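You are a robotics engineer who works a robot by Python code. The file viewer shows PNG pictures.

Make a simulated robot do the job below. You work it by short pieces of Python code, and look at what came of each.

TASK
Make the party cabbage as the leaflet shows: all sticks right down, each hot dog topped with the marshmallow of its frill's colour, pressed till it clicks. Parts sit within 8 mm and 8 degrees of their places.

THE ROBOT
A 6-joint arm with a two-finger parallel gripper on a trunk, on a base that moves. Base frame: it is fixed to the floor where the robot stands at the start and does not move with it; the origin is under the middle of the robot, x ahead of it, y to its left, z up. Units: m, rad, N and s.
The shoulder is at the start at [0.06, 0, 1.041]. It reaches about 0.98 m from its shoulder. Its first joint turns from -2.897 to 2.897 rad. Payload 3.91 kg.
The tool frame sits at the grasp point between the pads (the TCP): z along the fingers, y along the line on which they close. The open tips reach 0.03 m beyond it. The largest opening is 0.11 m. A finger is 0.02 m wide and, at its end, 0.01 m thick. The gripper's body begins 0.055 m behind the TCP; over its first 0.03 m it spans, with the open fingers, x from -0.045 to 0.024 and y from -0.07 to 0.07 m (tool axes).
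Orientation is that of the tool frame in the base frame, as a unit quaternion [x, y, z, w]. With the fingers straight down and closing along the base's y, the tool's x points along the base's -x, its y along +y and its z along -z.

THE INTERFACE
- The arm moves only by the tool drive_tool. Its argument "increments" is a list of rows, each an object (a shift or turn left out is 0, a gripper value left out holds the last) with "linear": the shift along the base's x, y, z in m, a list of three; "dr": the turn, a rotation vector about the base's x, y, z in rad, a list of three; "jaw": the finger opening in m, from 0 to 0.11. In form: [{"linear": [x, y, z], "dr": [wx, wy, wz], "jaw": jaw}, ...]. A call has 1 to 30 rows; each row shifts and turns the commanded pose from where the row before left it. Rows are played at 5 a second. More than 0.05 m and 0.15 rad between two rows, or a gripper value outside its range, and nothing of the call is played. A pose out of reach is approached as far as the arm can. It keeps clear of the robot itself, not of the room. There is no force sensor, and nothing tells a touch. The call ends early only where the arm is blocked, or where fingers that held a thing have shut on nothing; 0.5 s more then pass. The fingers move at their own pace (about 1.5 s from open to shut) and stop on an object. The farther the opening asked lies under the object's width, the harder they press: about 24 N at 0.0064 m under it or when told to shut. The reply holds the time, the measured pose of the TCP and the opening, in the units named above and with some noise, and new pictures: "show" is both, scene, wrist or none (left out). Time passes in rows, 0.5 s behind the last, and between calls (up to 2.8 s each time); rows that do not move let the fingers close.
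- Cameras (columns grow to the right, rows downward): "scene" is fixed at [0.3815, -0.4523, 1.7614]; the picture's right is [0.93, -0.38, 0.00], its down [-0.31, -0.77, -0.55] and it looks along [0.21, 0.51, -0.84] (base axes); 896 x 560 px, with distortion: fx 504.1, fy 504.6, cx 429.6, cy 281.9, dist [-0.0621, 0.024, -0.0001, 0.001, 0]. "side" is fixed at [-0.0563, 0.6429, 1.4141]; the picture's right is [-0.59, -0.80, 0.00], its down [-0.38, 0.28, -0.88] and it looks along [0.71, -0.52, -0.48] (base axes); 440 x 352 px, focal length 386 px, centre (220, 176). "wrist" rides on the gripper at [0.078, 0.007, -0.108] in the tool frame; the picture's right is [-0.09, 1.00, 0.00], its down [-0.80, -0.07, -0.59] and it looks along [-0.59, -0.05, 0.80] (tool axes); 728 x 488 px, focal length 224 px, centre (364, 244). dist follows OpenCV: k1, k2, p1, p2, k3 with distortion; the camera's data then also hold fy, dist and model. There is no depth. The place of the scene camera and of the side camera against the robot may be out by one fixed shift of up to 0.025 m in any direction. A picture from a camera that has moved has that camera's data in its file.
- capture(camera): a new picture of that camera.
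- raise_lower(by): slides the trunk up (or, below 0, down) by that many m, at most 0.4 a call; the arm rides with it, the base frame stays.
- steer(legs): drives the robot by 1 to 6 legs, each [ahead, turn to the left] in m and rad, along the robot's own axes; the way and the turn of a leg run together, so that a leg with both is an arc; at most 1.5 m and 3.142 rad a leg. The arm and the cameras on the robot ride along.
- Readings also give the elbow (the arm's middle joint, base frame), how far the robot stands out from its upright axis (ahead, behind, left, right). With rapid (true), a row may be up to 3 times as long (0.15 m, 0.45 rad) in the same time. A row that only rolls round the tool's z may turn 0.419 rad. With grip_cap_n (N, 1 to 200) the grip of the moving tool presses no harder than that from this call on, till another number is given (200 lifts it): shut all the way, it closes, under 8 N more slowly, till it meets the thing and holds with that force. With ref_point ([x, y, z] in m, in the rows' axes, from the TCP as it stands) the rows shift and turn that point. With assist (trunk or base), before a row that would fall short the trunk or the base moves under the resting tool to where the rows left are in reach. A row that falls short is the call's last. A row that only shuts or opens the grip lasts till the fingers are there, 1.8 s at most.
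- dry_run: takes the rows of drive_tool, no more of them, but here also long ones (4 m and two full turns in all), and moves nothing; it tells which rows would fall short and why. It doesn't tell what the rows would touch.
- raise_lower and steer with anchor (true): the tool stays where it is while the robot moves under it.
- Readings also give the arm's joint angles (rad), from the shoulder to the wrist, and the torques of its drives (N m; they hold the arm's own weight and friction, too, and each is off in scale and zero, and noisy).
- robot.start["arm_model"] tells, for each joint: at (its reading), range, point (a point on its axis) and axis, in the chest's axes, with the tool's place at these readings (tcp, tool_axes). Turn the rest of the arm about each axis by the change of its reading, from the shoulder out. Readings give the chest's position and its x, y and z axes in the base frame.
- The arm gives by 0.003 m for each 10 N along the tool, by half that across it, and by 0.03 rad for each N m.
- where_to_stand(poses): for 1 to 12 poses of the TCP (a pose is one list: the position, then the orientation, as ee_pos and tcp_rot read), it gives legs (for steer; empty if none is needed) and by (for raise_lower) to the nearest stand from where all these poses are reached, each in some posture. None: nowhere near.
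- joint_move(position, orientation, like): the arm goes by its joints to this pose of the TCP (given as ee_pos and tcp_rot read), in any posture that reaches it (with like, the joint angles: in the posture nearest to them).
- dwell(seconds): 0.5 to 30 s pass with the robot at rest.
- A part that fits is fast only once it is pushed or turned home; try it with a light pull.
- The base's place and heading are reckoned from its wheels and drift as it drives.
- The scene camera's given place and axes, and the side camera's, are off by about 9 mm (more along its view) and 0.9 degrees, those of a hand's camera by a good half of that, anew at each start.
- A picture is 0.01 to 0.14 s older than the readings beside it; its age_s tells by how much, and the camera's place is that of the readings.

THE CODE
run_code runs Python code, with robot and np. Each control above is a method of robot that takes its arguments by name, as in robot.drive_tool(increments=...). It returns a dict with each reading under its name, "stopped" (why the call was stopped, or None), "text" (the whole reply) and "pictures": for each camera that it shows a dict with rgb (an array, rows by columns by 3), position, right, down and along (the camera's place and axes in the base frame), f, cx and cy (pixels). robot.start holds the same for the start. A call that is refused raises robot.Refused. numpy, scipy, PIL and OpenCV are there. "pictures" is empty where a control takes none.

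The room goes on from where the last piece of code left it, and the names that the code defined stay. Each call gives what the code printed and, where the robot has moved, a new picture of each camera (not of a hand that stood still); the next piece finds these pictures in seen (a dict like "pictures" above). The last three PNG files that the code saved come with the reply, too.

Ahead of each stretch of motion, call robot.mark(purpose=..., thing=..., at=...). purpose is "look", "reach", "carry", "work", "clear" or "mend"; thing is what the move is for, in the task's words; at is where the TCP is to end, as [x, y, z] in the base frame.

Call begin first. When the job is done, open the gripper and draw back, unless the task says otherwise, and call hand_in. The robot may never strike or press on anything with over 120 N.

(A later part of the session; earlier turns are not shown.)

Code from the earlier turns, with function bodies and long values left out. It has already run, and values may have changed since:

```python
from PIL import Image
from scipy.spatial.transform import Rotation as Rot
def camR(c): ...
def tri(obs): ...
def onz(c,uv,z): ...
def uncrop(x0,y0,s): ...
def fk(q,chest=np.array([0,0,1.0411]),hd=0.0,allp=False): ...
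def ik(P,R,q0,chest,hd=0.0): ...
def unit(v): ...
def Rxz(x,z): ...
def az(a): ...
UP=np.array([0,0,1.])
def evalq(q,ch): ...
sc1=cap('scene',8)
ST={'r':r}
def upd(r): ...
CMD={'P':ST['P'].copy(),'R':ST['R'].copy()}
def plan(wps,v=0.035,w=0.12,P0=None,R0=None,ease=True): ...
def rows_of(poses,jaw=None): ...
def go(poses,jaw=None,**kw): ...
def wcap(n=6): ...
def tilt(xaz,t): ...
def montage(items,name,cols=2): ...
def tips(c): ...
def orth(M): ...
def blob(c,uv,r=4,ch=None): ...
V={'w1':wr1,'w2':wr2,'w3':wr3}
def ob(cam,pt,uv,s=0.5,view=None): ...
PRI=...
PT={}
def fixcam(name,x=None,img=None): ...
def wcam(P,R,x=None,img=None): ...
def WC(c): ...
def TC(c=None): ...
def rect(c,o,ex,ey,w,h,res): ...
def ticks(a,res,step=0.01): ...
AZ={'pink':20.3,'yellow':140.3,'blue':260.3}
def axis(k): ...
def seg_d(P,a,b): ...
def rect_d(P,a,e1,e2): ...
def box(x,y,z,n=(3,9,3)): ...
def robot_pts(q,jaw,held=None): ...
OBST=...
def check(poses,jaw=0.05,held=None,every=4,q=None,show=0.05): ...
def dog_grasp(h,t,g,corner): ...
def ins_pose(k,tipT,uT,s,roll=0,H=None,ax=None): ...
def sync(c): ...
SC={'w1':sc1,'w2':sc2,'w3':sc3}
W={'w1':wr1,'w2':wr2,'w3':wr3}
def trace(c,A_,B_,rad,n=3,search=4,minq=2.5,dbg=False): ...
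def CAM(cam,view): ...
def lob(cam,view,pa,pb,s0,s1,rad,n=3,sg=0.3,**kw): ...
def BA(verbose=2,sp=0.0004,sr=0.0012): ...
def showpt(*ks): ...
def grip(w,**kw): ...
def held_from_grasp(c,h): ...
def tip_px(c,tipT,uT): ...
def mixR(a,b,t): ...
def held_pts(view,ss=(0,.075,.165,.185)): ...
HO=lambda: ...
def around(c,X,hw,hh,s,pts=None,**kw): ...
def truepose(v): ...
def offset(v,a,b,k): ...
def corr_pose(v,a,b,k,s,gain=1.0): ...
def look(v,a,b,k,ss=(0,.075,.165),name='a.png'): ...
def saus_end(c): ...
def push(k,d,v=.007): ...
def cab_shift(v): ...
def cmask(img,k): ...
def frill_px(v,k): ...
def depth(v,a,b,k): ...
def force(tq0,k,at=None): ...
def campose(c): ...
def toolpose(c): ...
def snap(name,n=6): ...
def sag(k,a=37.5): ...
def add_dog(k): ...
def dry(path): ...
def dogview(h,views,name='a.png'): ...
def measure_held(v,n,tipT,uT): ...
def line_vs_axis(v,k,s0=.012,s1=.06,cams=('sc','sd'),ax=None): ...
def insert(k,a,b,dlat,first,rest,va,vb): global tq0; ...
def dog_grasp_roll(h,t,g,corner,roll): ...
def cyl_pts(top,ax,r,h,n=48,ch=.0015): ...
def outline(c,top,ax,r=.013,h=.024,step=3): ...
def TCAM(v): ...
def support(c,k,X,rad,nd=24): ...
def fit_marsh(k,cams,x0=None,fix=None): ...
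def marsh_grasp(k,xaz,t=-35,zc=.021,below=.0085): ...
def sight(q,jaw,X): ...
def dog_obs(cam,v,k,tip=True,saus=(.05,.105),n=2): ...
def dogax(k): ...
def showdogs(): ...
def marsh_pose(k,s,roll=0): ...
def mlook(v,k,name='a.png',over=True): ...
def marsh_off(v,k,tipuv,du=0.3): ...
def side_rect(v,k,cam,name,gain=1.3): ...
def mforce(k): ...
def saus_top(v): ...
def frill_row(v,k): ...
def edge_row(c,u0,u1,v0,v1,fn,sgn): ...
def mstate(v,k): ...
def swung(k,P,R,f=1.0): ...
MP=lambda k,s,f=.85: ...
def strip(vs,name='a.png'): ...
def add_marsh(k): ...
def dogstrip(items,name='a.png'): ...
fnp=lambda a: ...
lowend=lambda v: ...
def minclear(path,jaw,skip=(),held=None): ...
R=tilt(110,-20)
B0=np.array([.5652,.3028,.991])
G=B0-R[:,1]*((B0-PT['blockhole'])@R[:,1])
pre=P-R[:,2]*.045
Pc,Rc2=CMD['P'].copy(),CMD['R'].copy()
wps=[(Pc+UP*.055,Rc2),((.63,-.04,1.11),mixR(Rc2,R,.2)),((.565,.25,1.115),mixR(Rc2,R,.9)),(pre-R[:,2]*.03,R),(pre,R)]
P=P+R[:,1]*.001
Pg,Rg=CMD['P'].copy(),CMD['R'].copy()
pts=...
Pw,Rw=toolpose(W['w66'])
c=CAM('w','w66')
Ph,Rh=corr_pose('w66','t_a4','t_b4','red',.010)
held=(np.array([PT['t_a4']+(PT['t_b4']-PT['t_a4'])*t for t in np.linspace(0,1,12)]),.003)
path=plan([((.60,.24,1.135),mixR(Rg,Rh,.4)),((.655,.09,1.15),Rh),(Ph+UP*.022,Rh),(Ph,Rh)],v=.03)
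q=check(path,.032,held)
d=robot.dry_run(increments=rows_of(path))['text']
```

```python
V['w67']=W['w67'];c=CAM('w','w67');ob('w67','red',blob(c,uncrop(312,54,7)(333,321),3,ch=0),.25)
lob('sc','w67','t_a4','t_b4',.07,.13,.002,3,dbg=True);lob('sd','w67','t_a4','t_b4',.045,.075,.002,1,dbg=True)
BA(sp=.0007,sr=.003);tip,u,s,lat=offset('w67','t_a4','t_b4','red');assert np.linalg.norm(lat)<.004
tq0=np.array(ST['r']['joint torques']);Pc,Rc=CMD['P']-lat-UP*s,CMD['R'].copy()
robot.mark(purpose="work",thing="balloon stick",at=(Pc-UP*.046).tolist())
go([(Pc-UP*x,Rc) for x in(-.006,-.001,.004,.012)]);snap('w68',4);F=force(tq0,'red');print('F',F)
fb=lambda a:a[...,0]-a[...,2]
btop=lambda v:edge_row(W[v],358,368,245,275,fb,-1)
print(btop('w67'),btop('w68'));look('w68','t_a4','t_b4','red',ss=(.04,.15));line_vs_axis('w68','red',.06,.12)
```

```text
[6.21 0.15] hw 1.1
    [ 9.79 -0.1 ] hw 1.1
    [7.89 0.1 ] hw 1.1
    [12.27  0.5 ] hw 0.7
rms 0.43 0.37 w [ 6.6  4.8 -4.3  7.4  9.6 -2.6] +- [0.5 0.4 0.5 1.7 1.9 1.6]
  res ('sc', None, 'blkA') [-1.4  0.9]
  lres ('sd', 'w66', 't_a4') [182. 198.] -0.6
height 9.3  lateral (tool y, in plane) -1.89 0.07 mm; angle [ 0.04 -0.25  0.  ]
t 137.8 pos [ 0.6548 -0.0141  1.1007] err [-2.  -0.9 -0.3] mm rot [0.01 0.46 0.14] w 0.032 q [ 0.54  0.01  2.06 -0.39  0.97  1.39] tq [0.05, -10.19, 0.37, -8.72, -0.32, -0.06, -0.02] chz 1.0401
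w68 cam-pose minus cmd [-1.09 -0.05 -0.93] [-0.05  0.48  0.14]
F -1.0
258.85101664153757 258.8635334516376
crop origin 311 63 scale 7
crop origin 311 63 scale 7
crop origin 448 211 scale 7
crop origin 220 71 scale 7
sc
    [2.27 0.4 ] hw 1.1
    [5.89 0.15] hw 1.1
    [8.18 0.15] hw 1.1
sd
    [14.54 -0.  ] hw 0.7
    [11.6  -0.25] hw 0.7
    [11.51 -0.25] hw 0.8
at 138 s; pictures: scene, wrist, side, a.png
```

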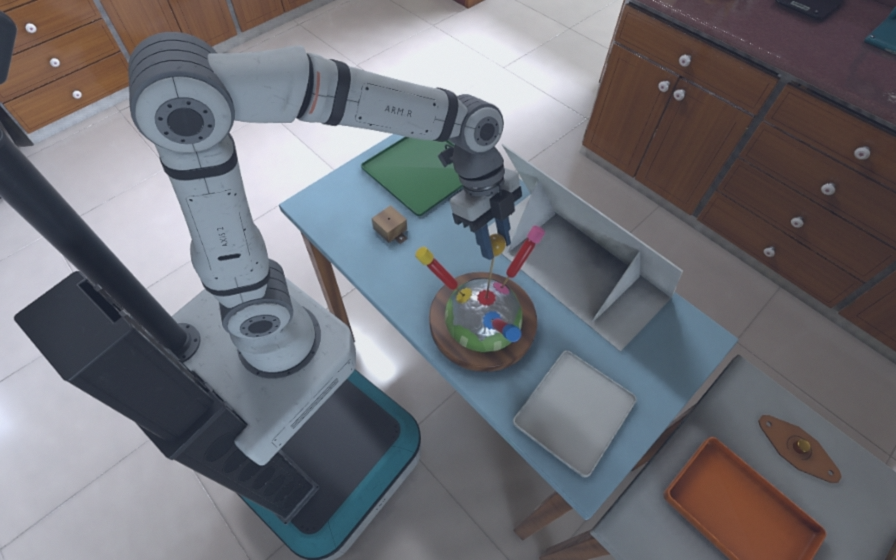

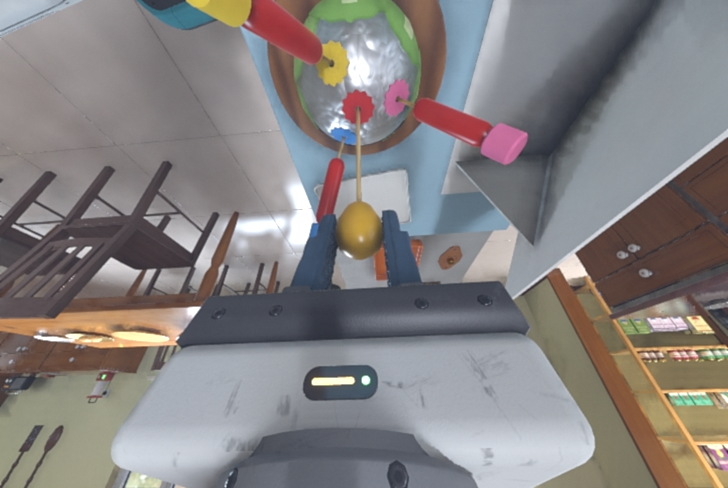

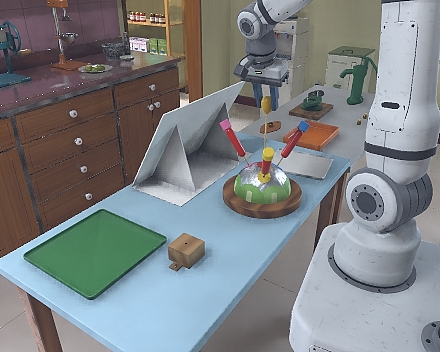

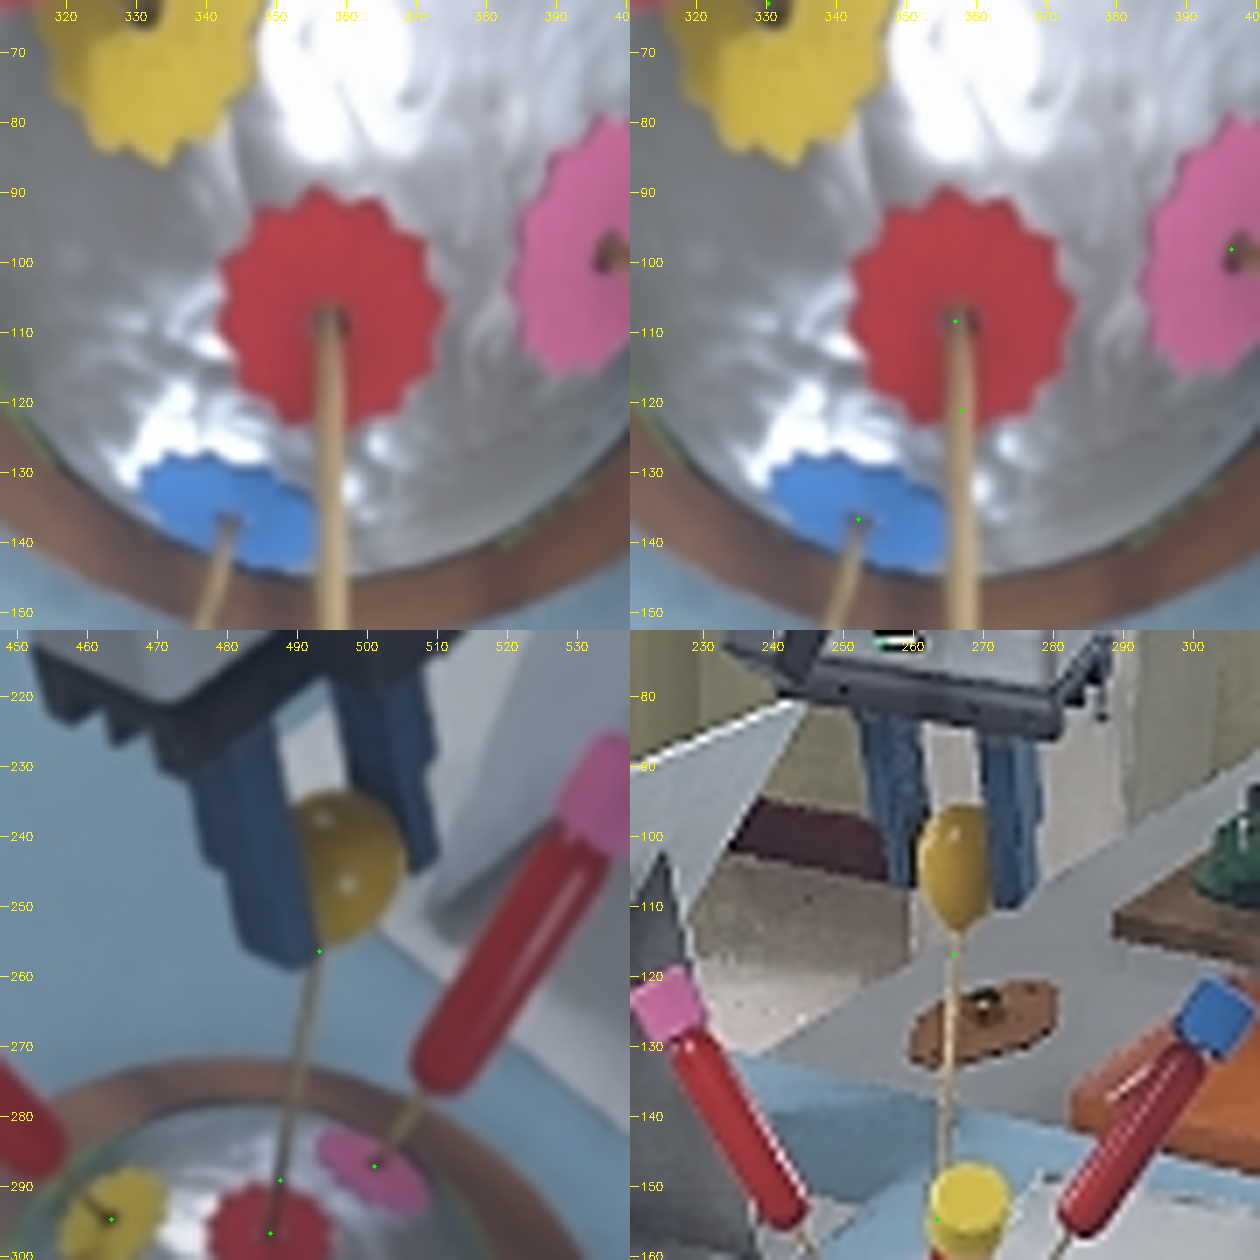

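```python
tq0=np.array(ST['r']['joint torques'])
go([(Pc-UP*x,Rc) for x in(.019,.028,.037,.043,.047,.0495)]);snap('w69',4);print('F',force(tq0,'red'),btop('w69'))
print('depth by readings',(Pc-campose(W['w69'])[0])[2],(Pc-ST['P'])[2])
def balloon_view(v,name='a.png'):
    ims=[]
    for cam in('sd','sc'):
        c=CAM(cam,v);o=PT['red']+UP*.1;ims.append(ticks(rect(c,o,unit(np.cross(o-c['position'],UP)),-UP,.1,.24,.00025),.00025))
    Image.fromarray(np.hstack(ims)).save(name)
balloon_view('w69')
```

```text
t 139.2 pos [ 0.6559 -0.0148  1.0663] err [-0.9 -1.6  2.8] mm rot [-0.08  0.53  0.12] w 0.032 q [ 0.53  0.05  2.12 -0.42  0.88  1.44] tq [-0.09, -7.15, 0.26, -5.02, 0.13, -0.08, 0.11] chz 1.0413
w69 cam-pose minus cmd [-0.04  0.09  3.55] [-0.09  0.3   0.14]
F 8.7 258.8558690674629
depth by readings 0.04595236628272503 0.04672183610550373
at 139 s; pictures: scene, wrist, side, a.png
```

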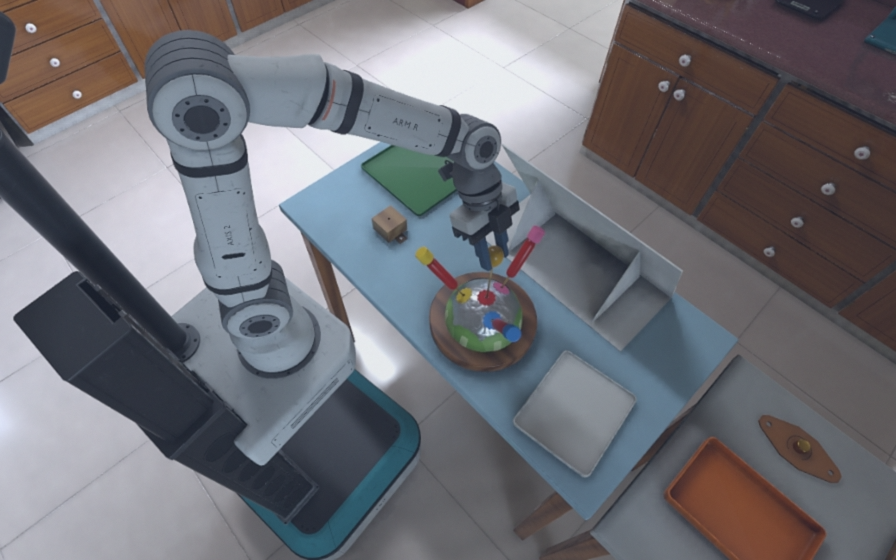

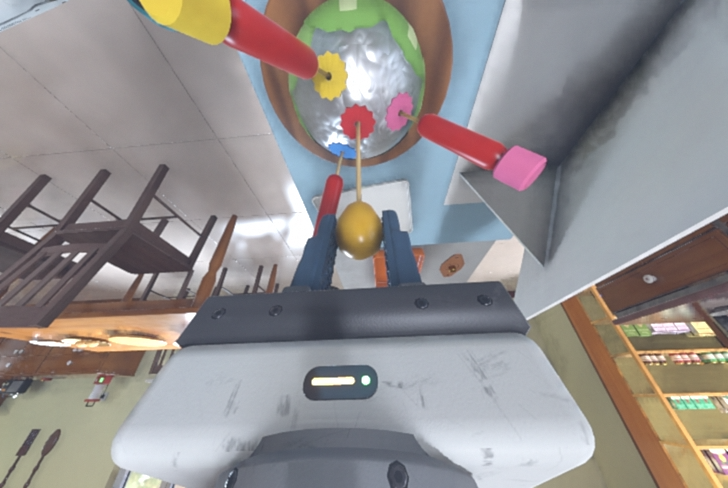

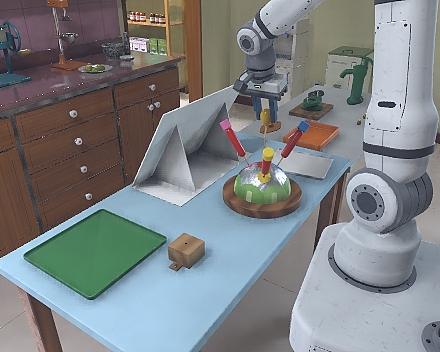

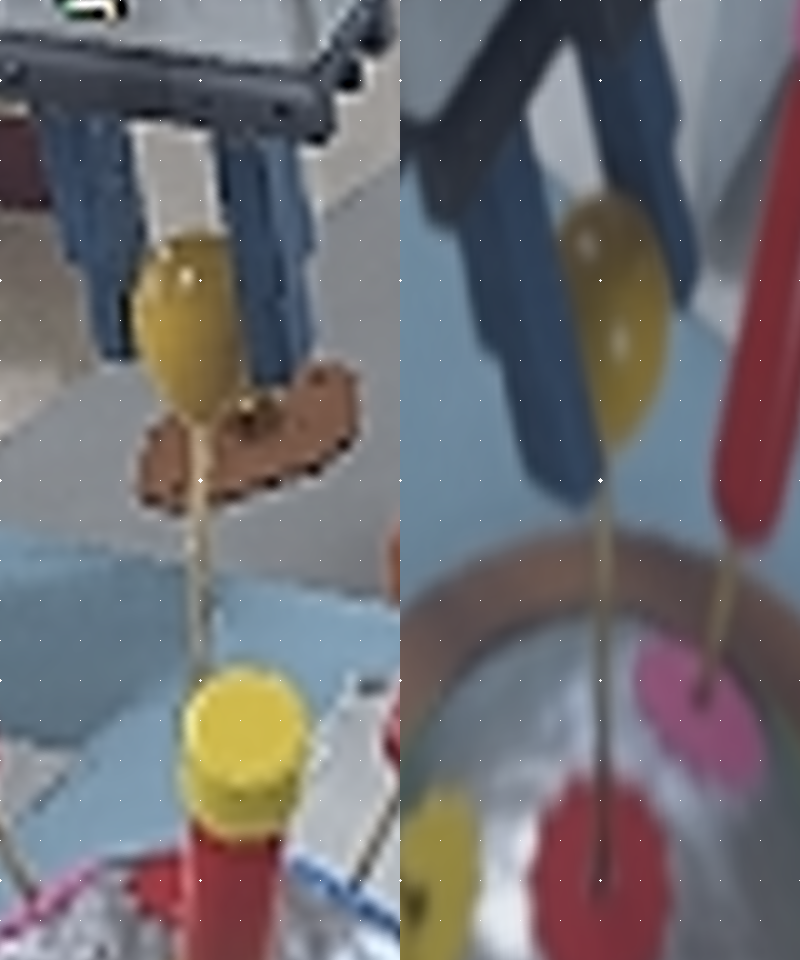

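```python
Pe=CMD['P']+UP*.0025;Rc=CMD['R'].copy()
path=plan([(Pe-Rc[:,2]*.06,Rc),((.60,.09,1.20),Rc)],v=.03,P0=Pe,R0=Rc)
OBST['balloon']=lambda P:np.linalg.norm(P-PT['red']-UP*.141,axis=1)-.022
check(path,.08)
robot.mark(purpose="clear",thing="balloon stick",at=[.60,.09,1.20])
r=robot.drive_tool(increments=rows_of([(Pe,Rc)])+[{'jaw':.066}],grip_cap_n=200);upd(r);CMD['P']=Pe.copy();print(r['gripper_width'],r['stopped'])
go(path,jaw=.11);snap('w70',8)
balloon_view('w70','b.png')
dogstrip([('sd','w70','pink'),('sd','w70','blue'),('sc','w70','yellow'),('w','w70','pink'),('w','w70','blue')])
montage([(sc1,340,110,750,500,2,dict(grid=0)),(SC['w70'],340,110,750,500,2,dict(grid=0))],'c.png')
print(cab_shift('w70'))
```

```text
0 [ 0.6552 -0.009   1.0784] [ 0.52  0.03  2.11 -0.41  0.91  1.44]  
4 [0.6262 0.0455 1.159 ] [ 0.37 -0.11  2.03 -0.37  1.16  1.48]  
7 [0.6  0.09 1.2 ] [ 0.23 -0.17  1.97 -0.36  1.32  1.57]  
  near: fing-balloon 17@0
0.066 None
t 142.1 pos [0.6003 0.0895 1.2003] err [ 0.3 -0.5  0.3] mm rot [0.22 0.18 0.2 ] w 0.11 q [ 0.24 -0.17  1.97 -0.35  1.32  1.56] tq [0.79, -6.26, 0.32, -8.91, -0.29, 0.07, -0.03] chz 1.0405
w70 cam-pose minus cmd [-0.82 -0.98 -0.53] [0.14 0.08 0.11]
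[(0.98, array([0.05, 0.09], dtype=float32)), (1.0, array([ 0.07, -0.02], dtype=float32))]
at 142 s; pictures: scene, wrist, side, b.png, a.png, c.png
```

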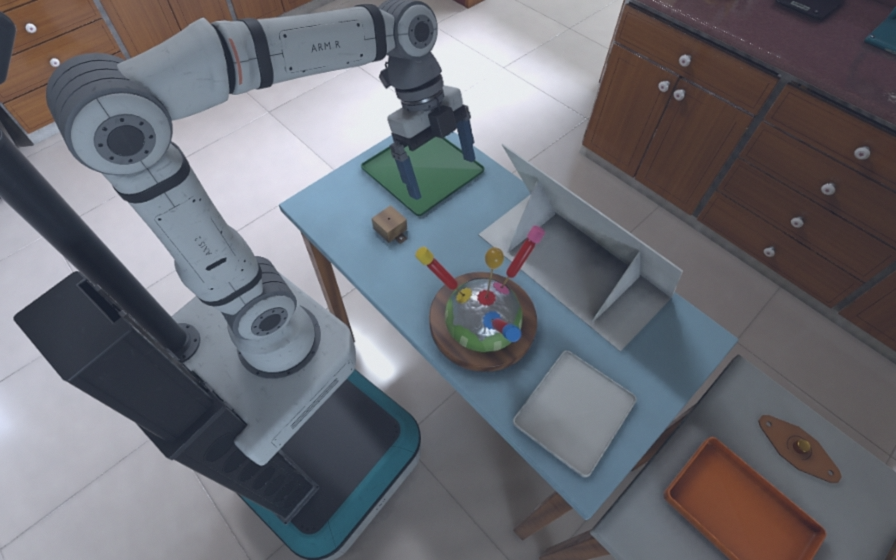

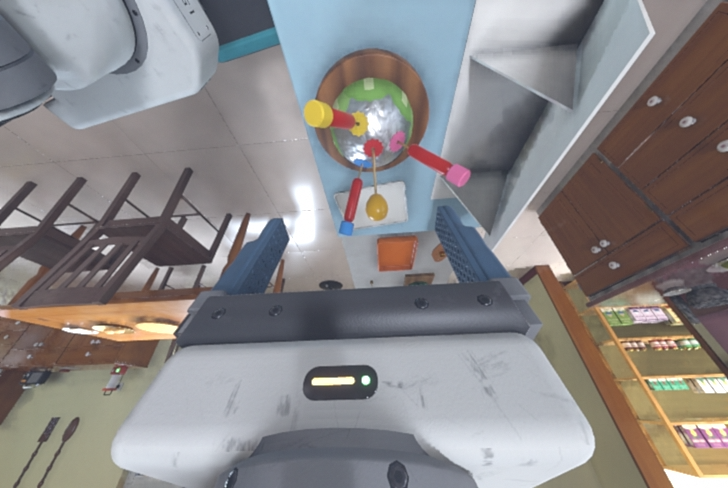

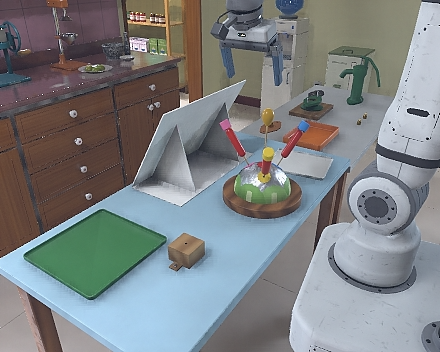

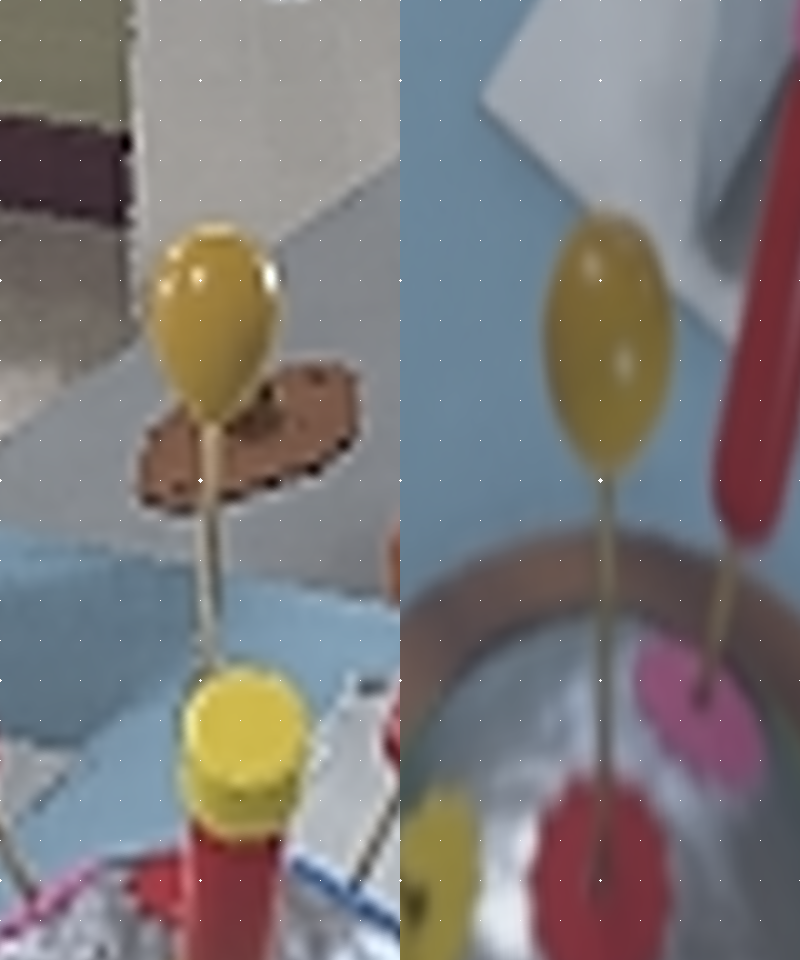

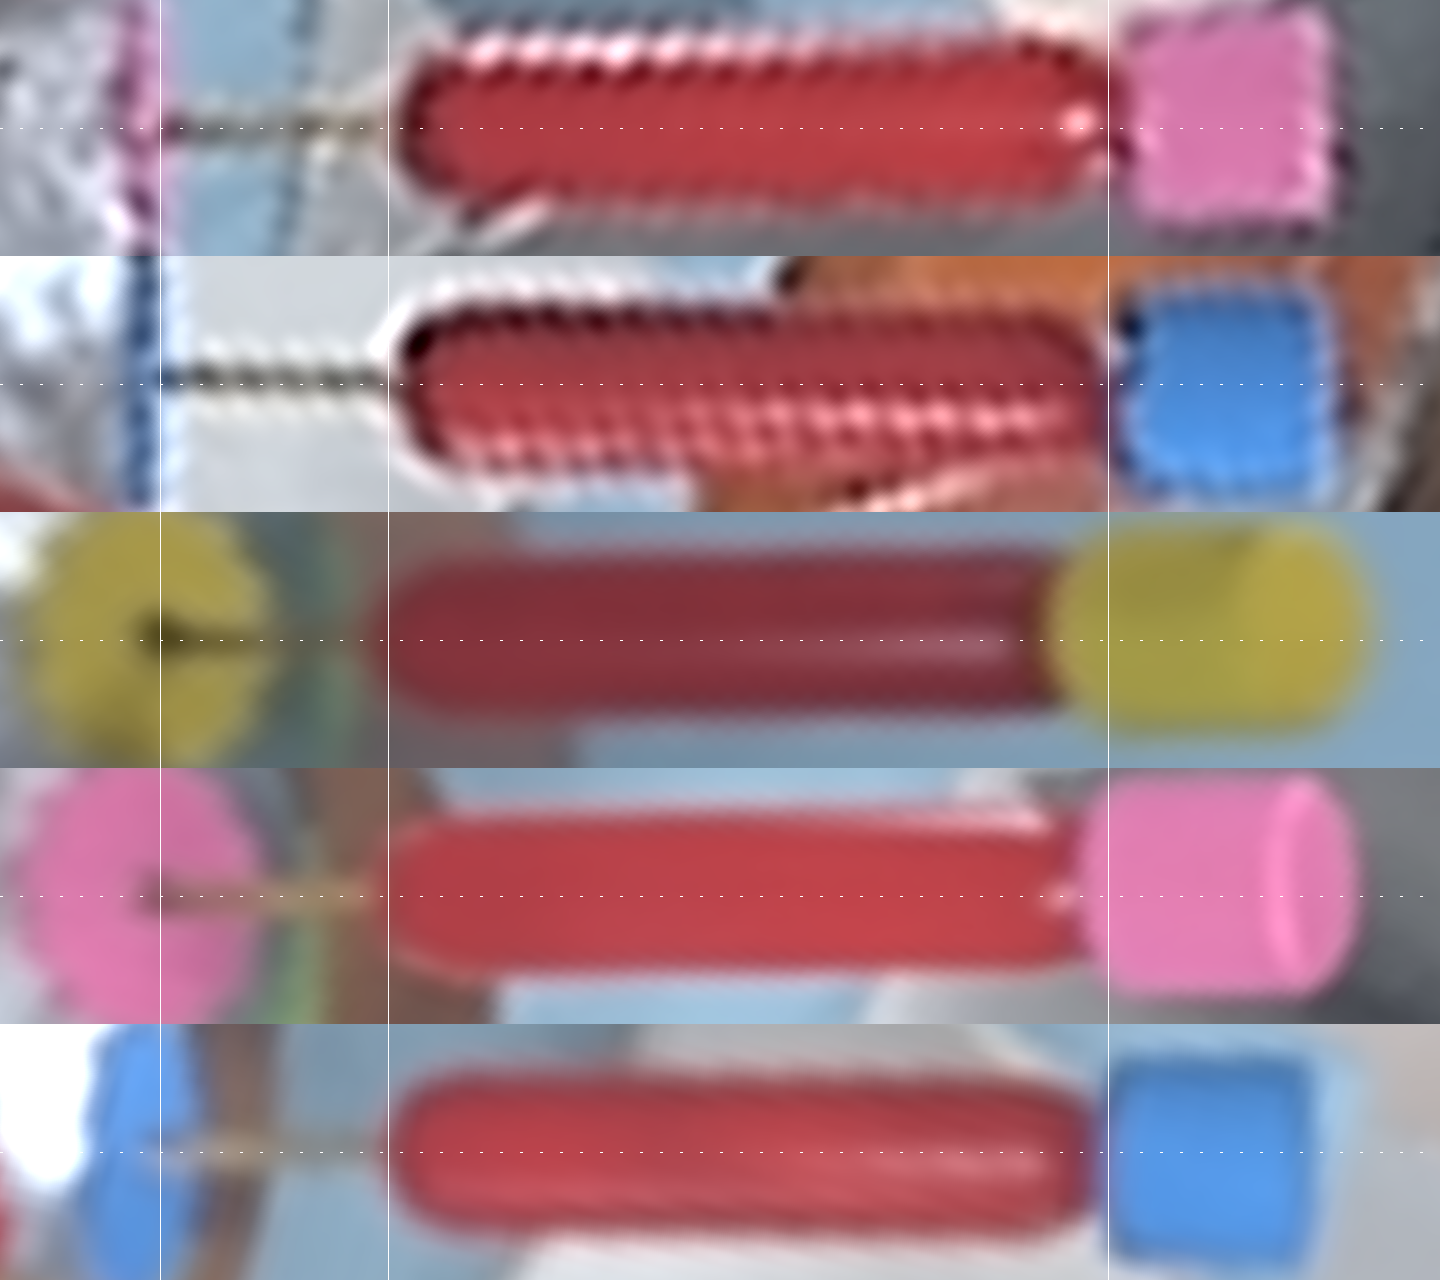

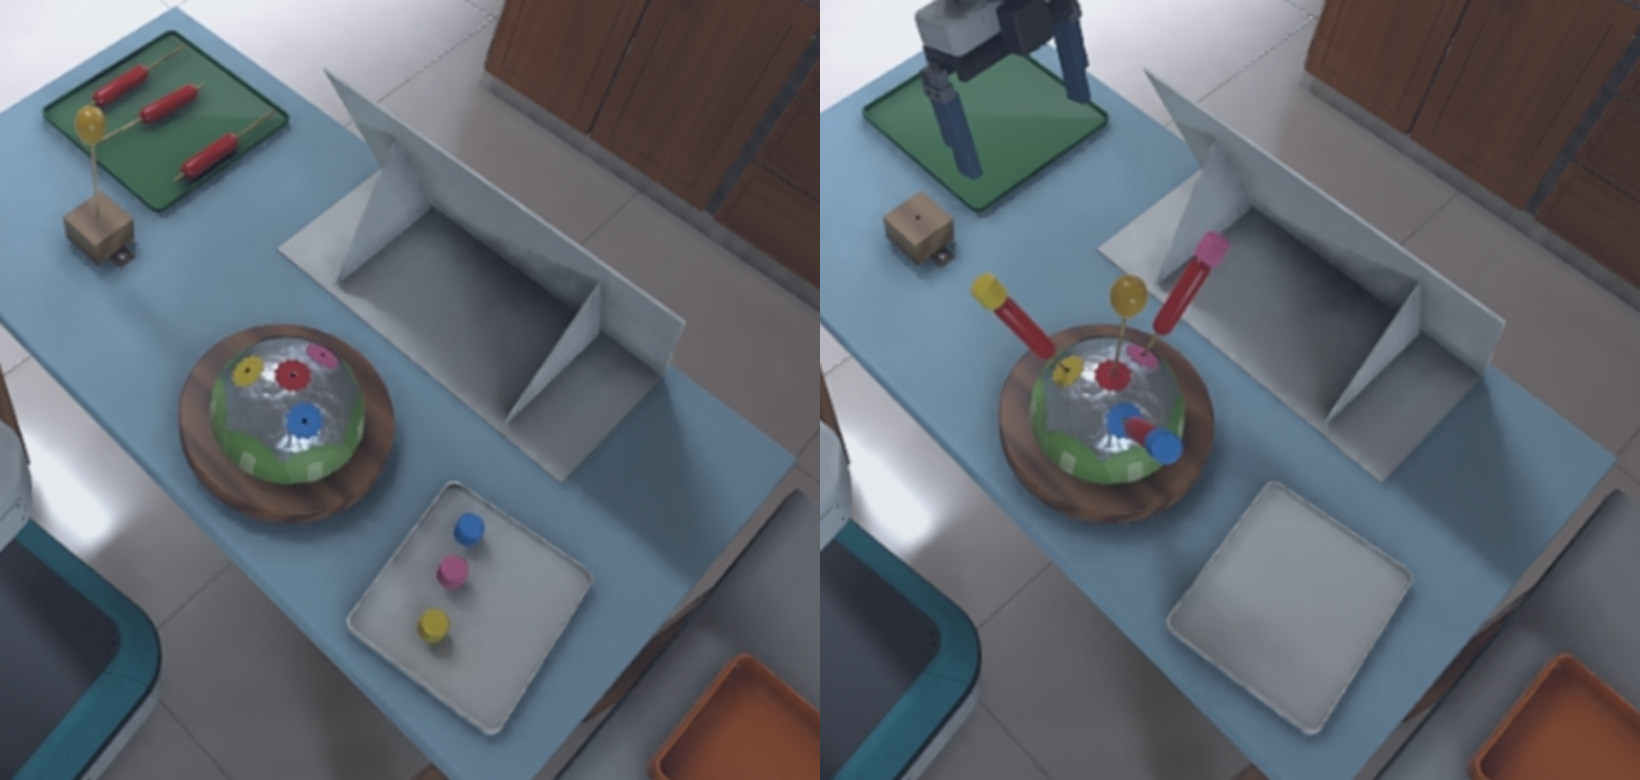

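Request:
hand_in()

```text
Handed in.
```

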